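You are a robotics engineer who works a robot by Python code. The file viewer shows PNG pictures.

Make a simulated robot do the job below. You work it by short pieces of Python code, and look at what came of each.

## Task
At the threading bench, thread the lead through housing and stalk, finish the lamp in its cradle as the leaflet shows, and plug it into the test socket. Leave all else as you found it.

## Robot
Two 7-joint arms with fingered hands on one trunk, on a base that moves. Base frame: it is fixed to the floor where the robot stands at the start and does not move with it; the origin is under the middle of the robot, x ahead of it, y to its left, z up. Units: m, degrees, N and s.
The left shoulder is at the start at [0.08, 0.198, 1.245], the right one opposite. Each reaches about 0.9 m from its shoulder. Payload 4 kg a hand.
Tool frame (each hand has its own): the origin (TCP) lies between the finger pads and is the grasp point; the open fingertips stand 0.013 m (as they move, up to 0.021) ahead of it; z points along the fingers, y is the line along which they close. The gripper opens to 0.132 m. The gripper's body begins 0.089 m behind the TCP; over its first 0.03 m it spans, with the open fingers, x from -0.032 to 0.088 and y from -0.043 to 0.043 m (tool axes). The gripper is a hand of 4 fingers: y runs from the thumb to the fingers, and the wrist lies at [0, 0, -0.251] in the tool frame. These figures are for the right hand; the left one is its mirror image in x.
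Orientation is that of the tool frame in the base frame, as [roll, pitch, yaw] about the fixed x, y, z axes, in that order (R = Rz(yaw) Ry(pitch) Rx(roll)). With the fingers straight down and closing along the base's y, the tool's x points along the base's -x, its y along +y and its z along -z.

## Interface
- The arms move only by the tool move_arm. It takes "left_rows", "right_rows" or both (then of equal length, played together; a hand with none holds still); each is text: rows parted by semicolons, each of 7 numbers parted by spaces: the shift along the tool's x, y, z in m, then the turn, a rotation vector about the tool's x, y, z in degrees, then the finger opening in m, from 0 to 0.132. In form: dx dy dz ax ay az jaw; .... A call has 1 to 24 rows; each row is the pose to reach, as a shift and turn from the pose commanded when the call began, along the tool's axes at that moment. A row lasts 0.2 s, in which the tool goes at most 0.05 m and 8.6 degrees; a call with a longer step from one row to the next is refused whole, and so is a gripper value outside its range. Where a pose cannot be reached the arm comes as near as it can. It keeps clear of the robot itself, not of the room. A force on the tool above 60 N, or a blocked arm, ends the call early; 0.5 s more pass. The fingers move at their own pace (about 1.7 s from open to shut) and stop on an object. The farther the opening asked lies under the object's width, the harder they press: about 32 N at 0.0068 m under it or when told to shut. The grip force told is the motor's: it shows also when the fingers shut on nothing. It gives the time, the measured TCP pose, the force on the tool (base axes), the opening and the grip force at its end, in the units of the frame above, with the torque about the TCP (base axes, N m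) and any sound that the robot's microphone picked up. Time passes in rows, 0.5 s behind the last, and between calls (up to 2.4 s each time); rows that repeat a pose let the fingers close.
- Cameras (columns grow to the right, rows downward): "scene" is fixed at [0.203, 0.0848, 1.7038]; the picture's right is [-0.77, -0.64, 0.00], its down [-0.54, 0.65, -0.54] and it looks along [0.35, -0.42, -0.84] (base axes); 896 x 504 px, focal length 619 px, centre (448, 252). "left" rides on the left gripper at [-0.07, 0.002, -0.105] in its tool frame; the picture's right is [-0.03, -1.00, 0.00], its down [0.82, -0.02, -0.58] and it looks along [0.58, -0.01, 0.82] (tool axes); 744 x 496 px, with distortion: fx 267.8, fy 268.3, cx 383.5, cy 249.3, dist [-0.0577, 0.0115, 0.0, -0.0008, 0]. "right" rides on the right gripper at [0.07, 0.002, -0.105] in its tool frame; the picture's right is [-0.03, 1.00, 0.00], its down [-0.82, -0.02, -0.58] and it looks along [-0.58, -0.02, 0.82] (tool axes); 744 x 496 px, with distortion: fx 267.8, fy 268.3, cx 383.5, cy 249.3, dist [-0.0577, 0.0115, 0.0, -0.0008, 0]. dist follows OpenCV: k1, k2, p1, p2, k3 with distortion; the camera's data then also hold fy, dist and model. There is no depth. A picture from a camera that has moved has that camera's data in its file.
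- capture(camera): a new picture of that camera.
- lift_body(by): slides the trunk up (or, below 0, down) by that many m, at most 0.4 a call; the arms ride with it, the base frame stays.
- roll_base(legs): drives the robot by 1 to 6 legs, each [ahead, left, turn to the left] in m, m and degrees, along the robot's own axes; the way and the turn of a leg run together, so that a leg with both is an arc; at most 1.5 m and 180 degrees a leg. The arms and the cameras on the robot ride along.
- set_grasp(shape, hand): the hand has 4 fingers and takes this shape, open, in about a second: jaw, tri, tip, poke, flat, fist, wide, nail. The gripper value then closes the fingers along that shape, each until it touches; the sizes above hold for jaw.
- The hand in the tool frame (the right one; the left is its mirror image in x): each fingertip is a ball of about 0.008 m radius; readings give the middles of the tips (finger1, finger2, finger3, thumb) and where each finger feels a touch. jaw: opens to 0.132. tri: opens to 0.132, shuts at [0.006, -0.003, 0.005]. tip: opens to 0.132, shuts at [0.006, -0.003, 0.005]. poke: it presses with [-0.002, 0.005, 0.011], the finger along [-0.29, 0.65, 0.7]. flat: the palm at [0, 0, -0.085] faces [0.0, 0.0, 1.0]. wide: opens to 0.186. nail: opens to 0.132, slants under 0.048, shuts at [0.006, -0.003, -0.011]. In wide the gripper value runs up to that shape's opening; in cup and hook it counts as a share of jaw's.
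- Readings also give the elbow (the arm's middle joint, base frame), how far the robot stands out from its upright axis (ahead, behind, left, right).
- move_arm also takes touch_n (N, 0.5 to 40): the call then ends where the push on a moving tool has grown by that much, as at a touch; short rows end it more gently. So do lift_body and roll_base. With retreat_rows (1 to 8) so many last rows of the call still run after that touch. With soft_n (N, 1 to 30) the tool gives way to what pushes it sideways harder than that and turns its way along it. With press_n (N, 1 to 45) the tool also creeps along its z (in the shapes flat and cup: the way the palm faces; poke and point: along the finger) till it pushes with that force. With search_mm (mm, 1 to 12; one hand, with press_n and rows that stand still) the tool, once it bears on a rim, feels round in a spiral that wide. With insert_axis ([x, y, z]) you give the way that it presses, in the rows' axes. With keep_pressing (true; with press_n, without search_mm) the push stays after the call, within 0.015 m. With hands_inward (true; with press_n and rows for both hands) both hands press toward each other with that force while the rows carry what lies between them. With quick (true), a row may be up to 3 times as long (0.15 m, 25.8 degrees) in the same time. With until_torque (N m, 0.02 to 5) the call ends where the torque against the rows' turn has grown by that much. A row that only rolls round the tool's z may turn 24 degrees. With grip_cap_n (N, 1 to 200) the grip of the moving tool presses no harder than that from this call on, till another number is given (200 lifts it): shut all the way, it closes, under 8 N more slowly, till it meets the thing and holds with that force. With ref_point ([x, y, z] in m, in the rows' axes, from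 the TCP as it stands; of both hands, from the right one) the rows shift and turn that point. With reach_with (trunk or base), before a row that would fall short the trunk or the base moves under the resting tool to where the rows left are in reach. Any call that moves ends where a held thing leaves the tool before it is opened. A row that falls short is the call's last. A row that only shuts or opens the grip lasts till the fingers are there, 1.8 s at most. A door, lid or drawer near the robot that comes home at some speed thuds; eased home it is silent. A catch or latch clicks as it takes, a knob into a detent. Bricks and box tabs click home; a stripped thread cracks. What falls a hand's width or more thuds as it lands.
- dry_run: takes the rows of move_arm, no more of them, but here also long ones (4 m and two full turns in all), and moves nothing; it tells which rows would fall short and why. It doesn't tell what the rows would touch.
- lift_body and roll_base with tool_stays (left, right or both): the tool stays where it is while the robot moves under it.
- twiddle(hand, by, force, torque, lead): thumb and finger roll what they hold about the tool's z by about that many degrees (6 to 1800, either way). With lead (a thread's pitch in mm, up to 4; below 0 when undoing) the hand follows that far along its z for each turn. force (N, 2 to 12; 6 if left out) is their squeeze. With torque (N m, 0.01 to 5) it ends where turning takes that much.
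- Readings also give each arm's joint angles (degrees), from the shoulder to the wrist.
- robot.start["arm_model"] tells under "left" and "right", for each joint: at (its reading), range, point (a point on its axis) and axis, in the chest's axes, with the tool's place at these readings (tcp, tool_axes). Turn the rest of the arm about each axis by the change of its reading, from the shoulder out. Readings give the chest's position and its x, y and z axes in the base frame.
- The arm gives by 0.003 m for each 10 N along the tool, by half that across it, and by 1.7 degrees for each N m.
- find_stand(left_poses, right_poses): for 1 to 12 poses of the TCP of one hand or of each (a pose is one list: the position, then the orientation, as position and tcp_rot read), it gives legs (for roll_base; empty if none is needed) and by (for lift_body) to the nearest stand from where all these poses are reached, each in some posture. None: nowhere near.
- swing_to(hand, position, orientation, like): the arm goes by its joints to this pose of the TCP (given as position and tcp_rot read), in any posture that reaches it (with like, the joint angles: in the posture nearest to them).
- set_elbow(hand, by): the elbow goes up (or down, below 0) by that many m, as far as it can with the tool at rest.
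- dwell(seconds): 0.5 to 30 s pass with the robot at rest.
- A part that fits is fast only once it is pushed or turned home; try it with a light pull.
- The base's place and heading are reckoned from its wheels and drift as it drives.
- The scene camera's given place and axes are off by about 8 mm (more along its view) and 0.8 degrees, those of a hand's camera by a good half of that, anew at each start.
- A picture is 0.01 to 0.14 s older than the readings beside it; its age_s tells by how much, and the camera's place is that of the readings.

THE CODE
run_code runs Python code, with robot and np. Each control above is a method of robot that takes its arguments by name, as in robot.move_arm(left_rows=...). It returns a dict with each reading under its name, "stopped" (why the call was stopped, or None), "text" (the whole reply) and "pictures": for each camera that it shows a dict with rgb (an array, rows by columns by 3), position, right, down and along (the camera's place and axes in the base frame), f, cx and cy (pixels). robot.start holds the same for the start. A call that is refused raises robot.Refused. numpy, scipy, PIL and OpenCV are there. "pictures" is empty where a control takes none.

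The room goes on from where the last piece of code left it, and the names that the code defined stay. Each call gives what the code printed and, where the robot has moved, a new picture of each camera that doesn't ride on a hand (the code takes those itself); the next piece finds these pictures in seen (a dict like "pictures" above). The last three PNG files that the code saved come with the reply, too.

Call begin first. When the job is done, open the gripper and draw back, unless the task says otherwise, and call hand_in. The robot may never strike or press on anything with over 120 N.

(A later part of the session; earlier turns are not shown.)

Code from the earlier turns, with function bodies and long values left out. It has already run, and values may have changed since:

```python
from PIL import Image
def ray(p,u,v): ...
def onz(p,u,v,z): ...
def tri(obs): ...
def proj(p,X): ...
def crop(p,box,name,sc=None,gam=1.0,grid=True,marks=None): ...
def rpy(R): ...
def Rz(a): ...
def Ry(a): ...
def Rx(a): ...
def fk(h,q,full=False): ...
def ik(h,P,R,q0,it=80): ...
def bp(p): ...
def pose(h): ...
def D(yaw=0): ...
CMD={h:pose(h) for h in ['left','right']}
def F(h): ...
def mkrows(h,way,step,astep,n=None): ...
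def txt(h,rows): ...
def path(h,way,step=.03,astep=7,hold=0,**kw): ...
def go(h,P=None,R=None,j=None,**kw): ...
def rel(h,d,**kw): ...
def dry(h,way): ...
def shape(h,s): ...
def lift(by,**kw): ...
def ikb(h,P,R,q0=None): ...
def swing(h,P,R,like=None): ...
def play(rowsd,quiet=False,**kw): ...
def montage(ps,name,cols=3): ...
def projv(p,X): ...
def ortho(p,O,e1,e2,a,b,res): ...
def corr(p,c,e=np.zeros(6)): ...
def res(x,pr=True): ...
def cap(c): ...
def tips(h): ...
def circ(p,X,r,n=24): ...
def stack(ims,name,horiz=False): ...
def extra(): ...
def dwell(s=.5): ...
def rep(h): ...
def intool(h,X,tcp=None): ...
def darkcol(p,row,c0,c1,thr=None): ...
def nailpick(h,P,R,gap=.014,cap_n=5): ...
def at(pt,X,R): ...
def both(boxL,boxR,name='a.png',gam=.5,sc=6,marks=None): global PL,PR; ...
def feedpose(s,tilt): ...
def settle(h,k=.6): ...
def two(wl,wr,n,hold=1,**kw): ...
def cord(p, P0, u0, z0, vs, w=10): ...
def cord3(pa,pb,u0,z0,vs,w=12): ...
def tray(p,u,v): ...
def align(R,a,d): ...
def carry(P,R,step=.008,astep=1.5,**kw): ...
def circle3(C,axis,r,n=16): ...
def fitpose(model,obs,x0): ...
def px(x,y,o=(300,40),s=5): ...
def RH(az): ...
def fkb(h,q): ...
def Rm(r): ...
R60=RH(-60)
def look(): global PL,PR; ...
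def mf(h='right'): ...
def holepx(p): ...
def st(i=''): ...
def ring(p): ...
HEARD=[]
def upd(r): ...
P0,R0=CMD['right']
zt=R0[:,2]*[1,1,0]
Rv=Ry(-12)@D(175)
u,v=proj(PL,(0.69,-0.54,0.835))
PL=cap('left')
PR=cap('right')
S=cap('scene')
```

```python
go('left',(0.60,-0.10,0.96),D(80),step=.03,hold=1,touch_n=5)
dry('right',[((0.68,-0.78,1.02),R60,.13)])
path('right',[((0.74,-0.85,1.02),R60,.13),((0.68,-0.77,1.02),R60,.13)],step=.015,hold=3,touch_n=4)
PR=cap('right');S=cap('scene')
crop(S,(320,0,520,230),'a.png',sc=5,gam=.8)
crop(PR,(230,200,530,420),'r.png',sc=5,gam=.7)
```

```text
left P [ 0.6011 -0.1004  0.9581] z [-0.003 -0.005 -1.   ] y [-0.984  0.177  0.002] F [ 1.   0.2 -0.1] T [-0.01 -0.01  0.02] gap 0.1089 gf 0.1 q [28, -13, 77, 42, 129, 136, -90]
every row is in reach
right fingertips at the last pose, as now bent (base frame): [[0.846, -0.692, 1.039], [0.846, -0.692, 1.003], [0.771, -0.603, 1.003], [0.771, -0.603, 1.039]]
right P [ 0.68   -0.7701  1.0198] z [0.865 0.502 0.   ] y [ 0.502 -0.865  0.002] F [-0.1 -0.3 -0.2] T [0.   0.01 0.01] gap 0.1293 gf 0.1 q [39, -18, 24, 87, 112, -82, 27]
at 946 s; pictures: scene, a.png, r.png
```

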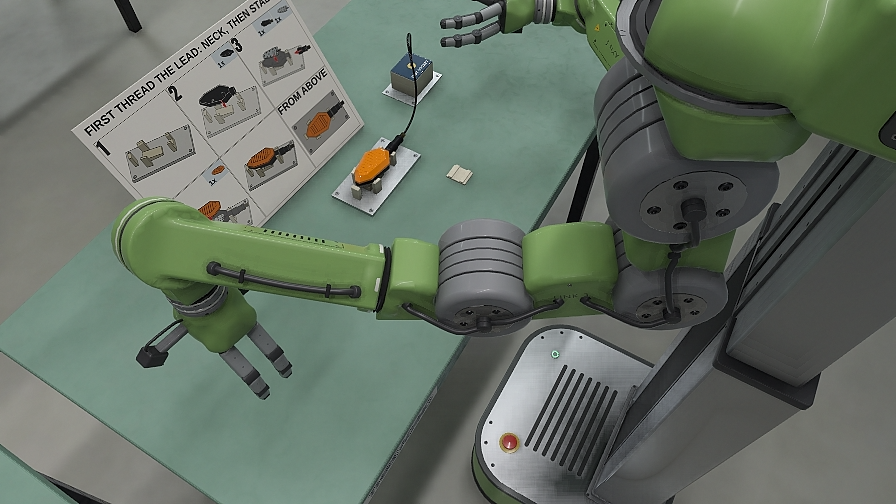

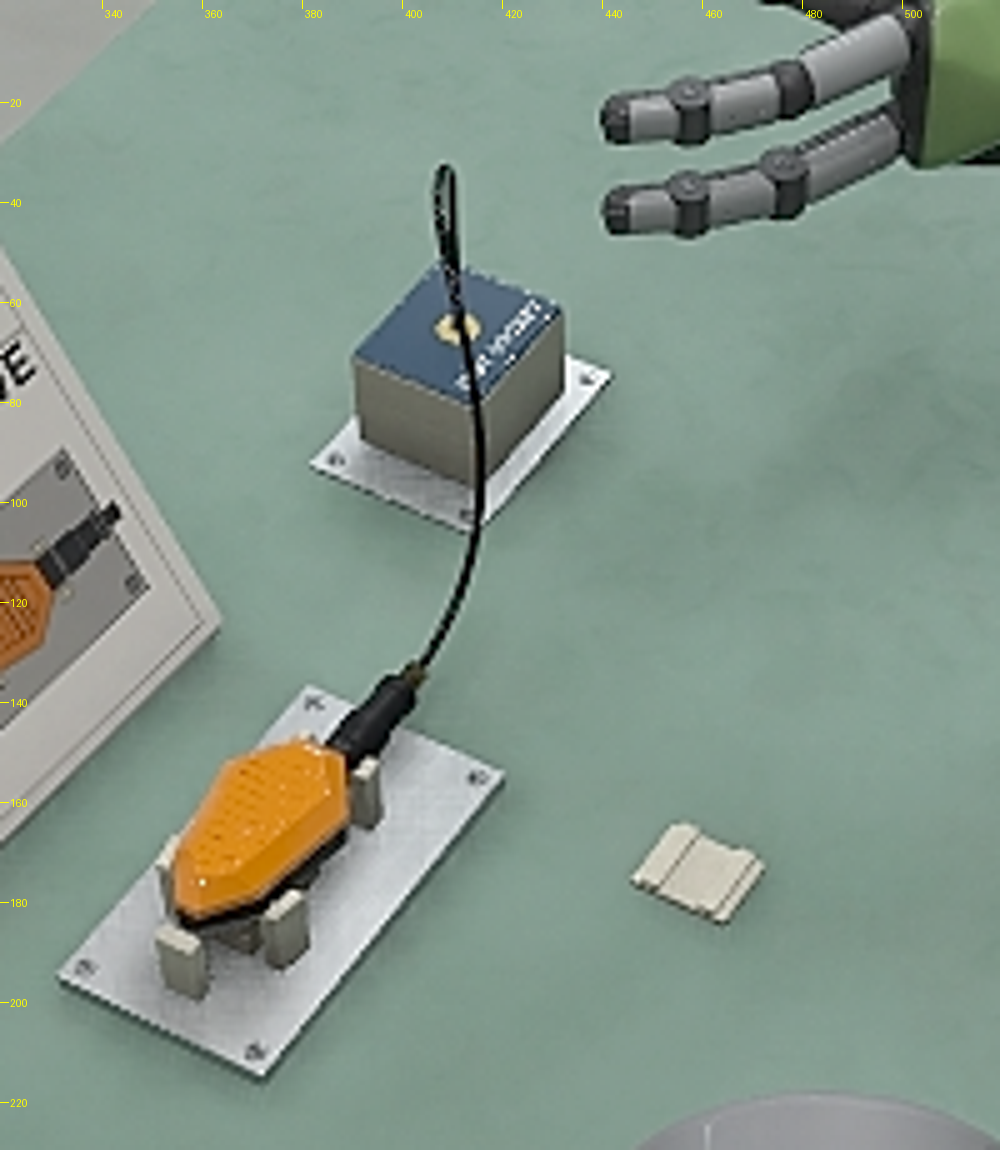

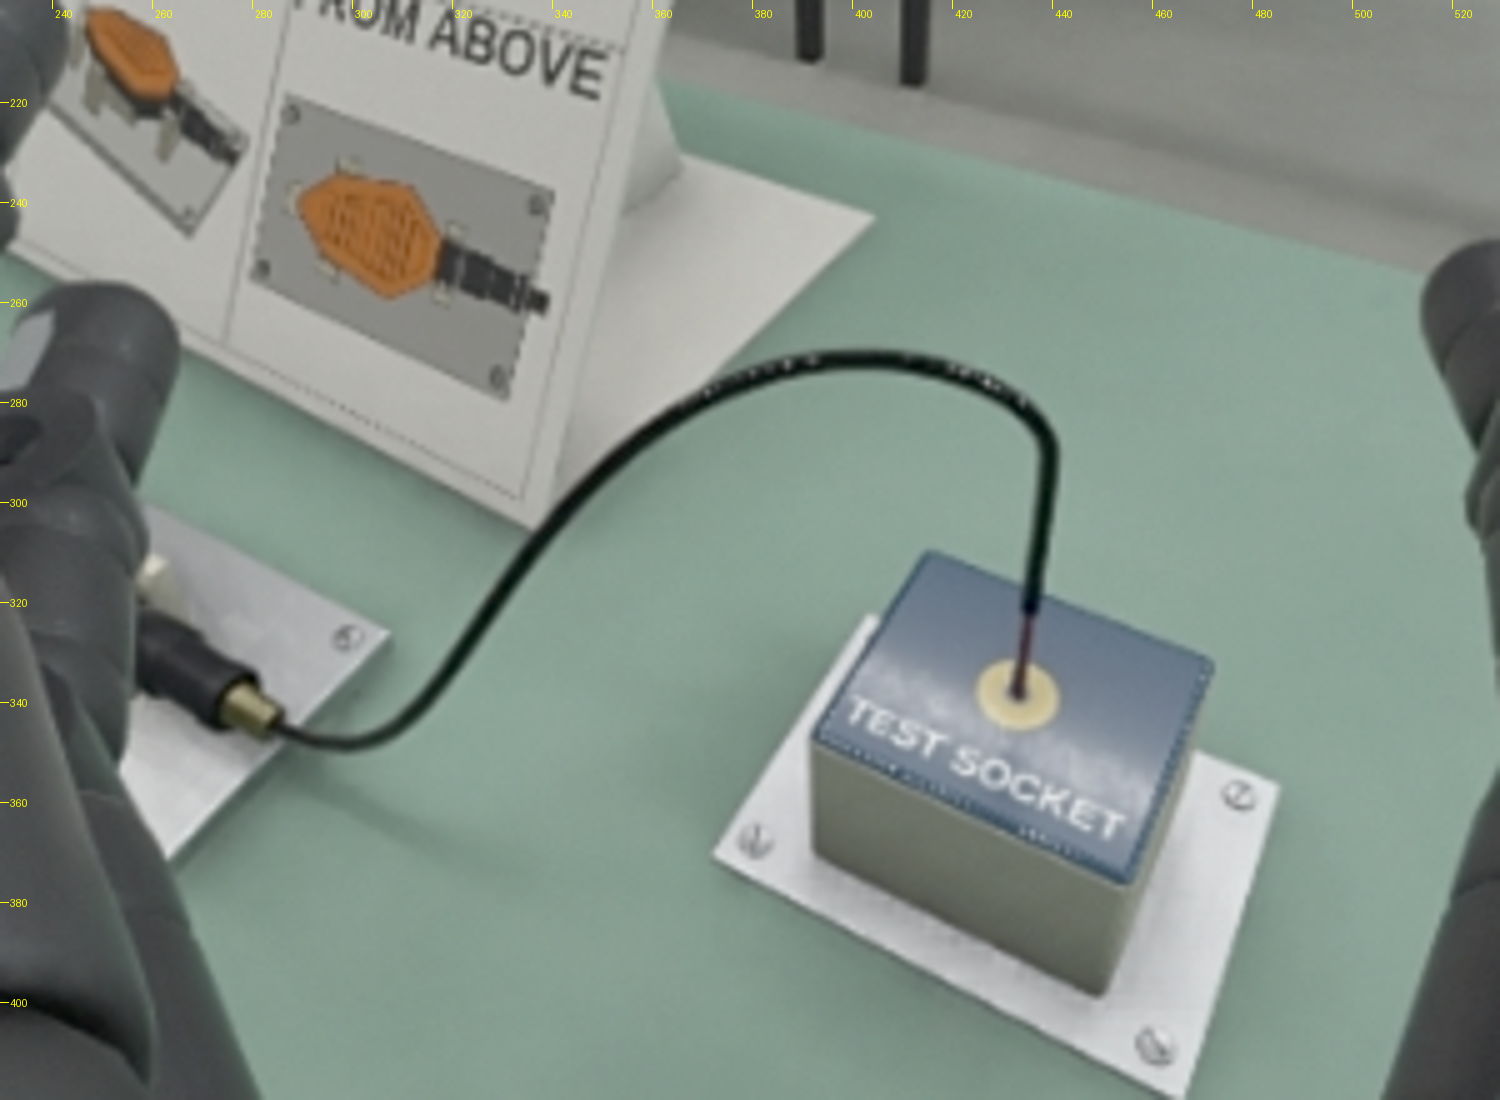

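```python
rp=[px(x,y,(230,200),5) for x,y in [(277,724),(310,740),(350,745),(390,733),(430,695),(480,625),(530,555),(590,485),(660,420),(740,378),(820,360),(900,360),(970,375),(1020,402),(1048,440),(1047,490),(1030,612)]]
sp=np.array([px(x,y,(320,0),5) for x,y in [(422,666),(445,628),(465,580),(478,520),(481,460),(476,400),(466,340),(452,280),(441,230),(438,190),(444,167),(451,185),(453,240),(456,285)]])
from scipy.interpolate import splprep,splev
tck,_=splprep(sp.T,s=0,k=2);sd=np.array(splev(np.linspace(0,1,600),tck)).T
Hh=onz(PR,*px(1018,694,(230,200),5),.8485);off=proj(S,Hh)-np.array(px(457,328,(320,0),5));print(Hh,off)
sd=sd+off;cur=[];k0=0
for uv in rp:
    o,d=ray(PR,*uv);best=None
    for t in np.arange(.18,.40,.0005):
        X=o+t*d;dd=np.linalg.norm(sd-proj(S,X),axis=1);k=dd.argmin()
        c=dd[k]+(0 if not cur else 20*np.linalg.norm(X-cur[-1]))
        if best is None or c<best[0]: best=(c,X,dd[k])
    cur.append(best[1])
cur=np.array(cur);print(cur.round(3))
L=np.linalg.norm(np.diff(cur,axis=0),axis=1).sum();print('flexible length',L,'+0.062 =',L+.062)
hs=min(np.arange(0,.05,.0002),key=lambda h:abs(proj(PR,Hh+[0,0,h])[1]-rp[-1][1]));print('sheath above top',hs,'depth',.0621-hs)
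```

```text
[ 0.7637 -0.7732  0.8485] [3.0873 7.086 ]
[[ 0.687 -0.628  0.834]
 [ 0.69  -0.633  0.827]
 [ 0.689 -0.65   0.839]
 [ 0.69  -0.664  0.853]
 [ 0.693 -0.677  0.87 ]
 [ 0.7   -0.688  0.891]
 [ 0.707 -0.697  0.907]
 [ 0.716 -0.706  0.921]
 [ 0.726 -0.715  0.932]
 [ 0.736 -0.726  0.939]
 [ 0.745 -0.737  0.941]
 [ 0.752 -0.749  0.94 ]
 [ 0.758 -0.759  0.936]
 [ 0.763 -0.767  0.929]
 [ 0.763 -0.773  0.922]
 [ 0.762 -0.774  0.911]
 [ 0.763 -0.774  0.876]]
flexible length 0.2766466283001109 +0.062 = 0.3386466283001109
sheath above top 0.026600000000000002 depth 0.035500000000000004
at 946 s; pictures: none, as the robot has not moved
```

```python
A0=cap('right');dwell(30);A1=cap('right')
stack([crop(a,(410,295,460,355),None,sc=10,gam=.7) for a in (A0,A1)],'b.png',True)
go('right',(0.70,-0.95,1.06),RH(-70),j=.13,step=.02,hold=2,touch_n=5)
go('left',(0.58,-0.10,1.02),D(80),j=.13,step=.02,hold=3,touch_n=5)
S=cap('scene');S0=robot.start['pictures']['scene']
stack([Image.fromarray(S0['rgb']),Image.fromarray(S['rgb'])],'c.png')
crop(S,(320,0,520,230),'a.png',sc=4,gam=.8)
print(HEARD)
```

```text
right P [ 0.6993 -0.9509  1.0613] z [0.938 0.347 0.   ] y [ 0.347 -0.938  0.   ] F [ 0.1 -0.2 -0.3] T [ 0.    0.01 -0.06] gap 0.1293 gf 0.1 q [54, 1, 24, 72, 114, -89, 34]
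left P [ 0.581  -0.1004  1.0175] z [-0.003 -0.005 -1.   ] y [-0.984  0.177  0.002] F [-0.1 -0.1  0.4] T [-0.01  0.03  0.01] gap 0.1292 gf 0.1 q [30, -17, 91, 39, 119, 149, -101]
[]
at 988 s; pictures: scene, b.png, c.png, a.png
```

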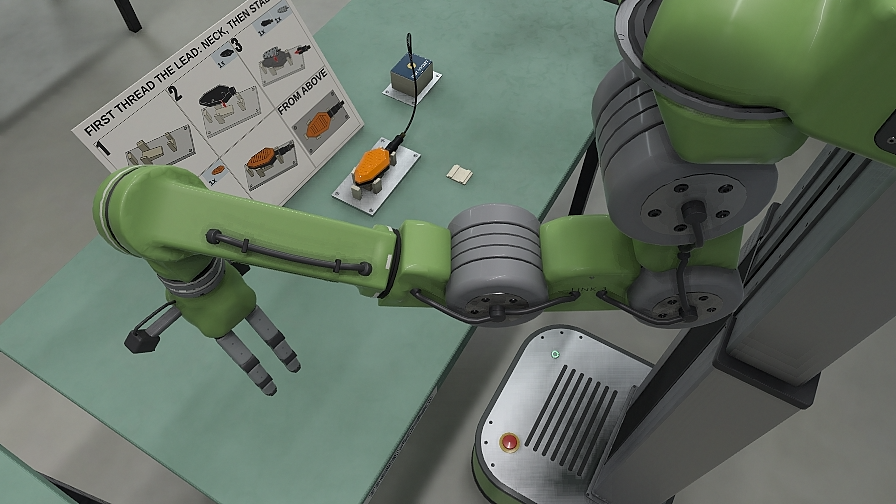

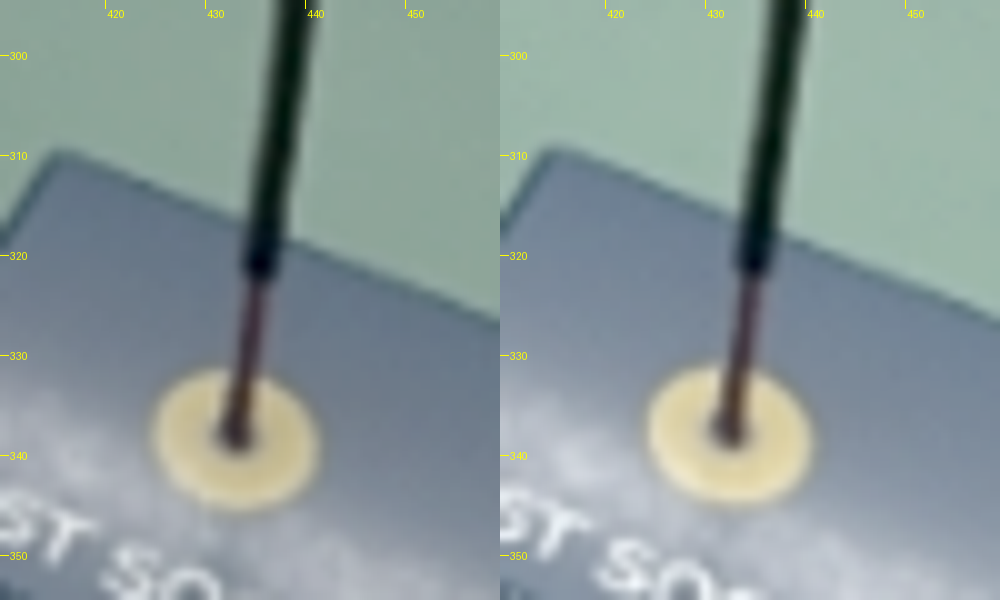

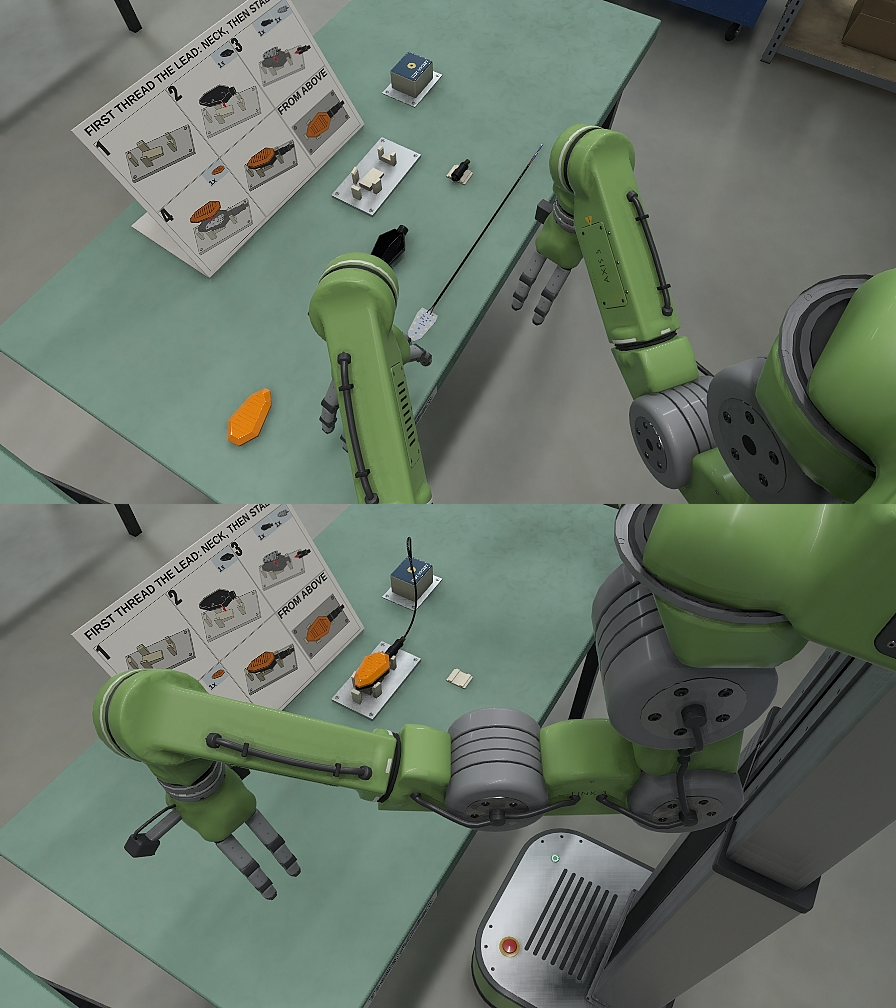

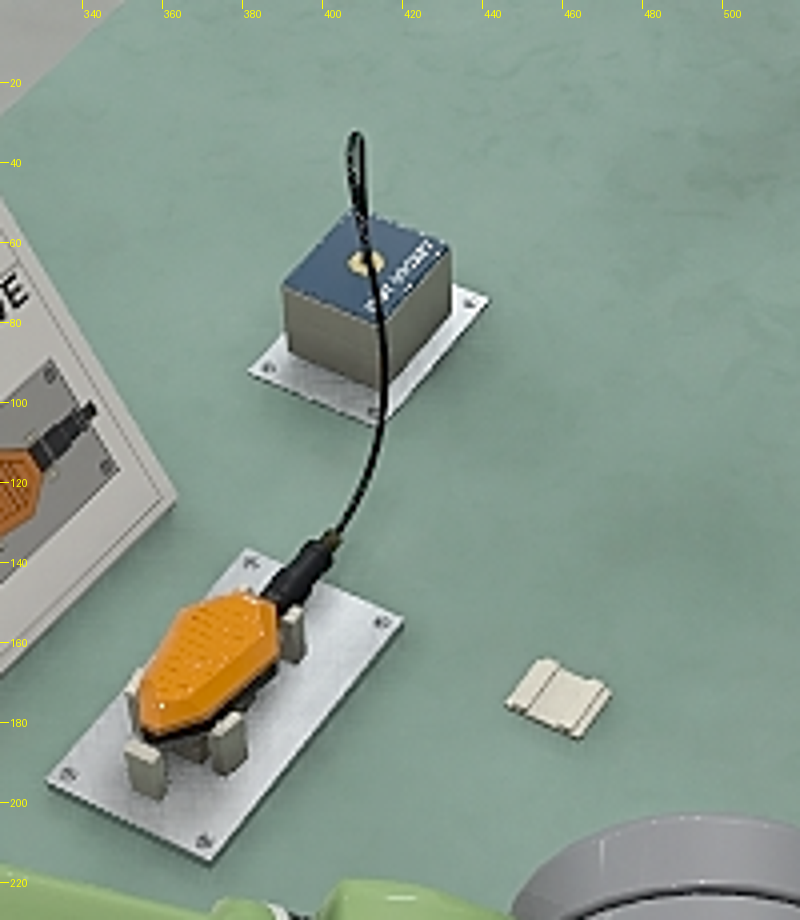

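Request:
hand_in()

```text
Handed in.
```

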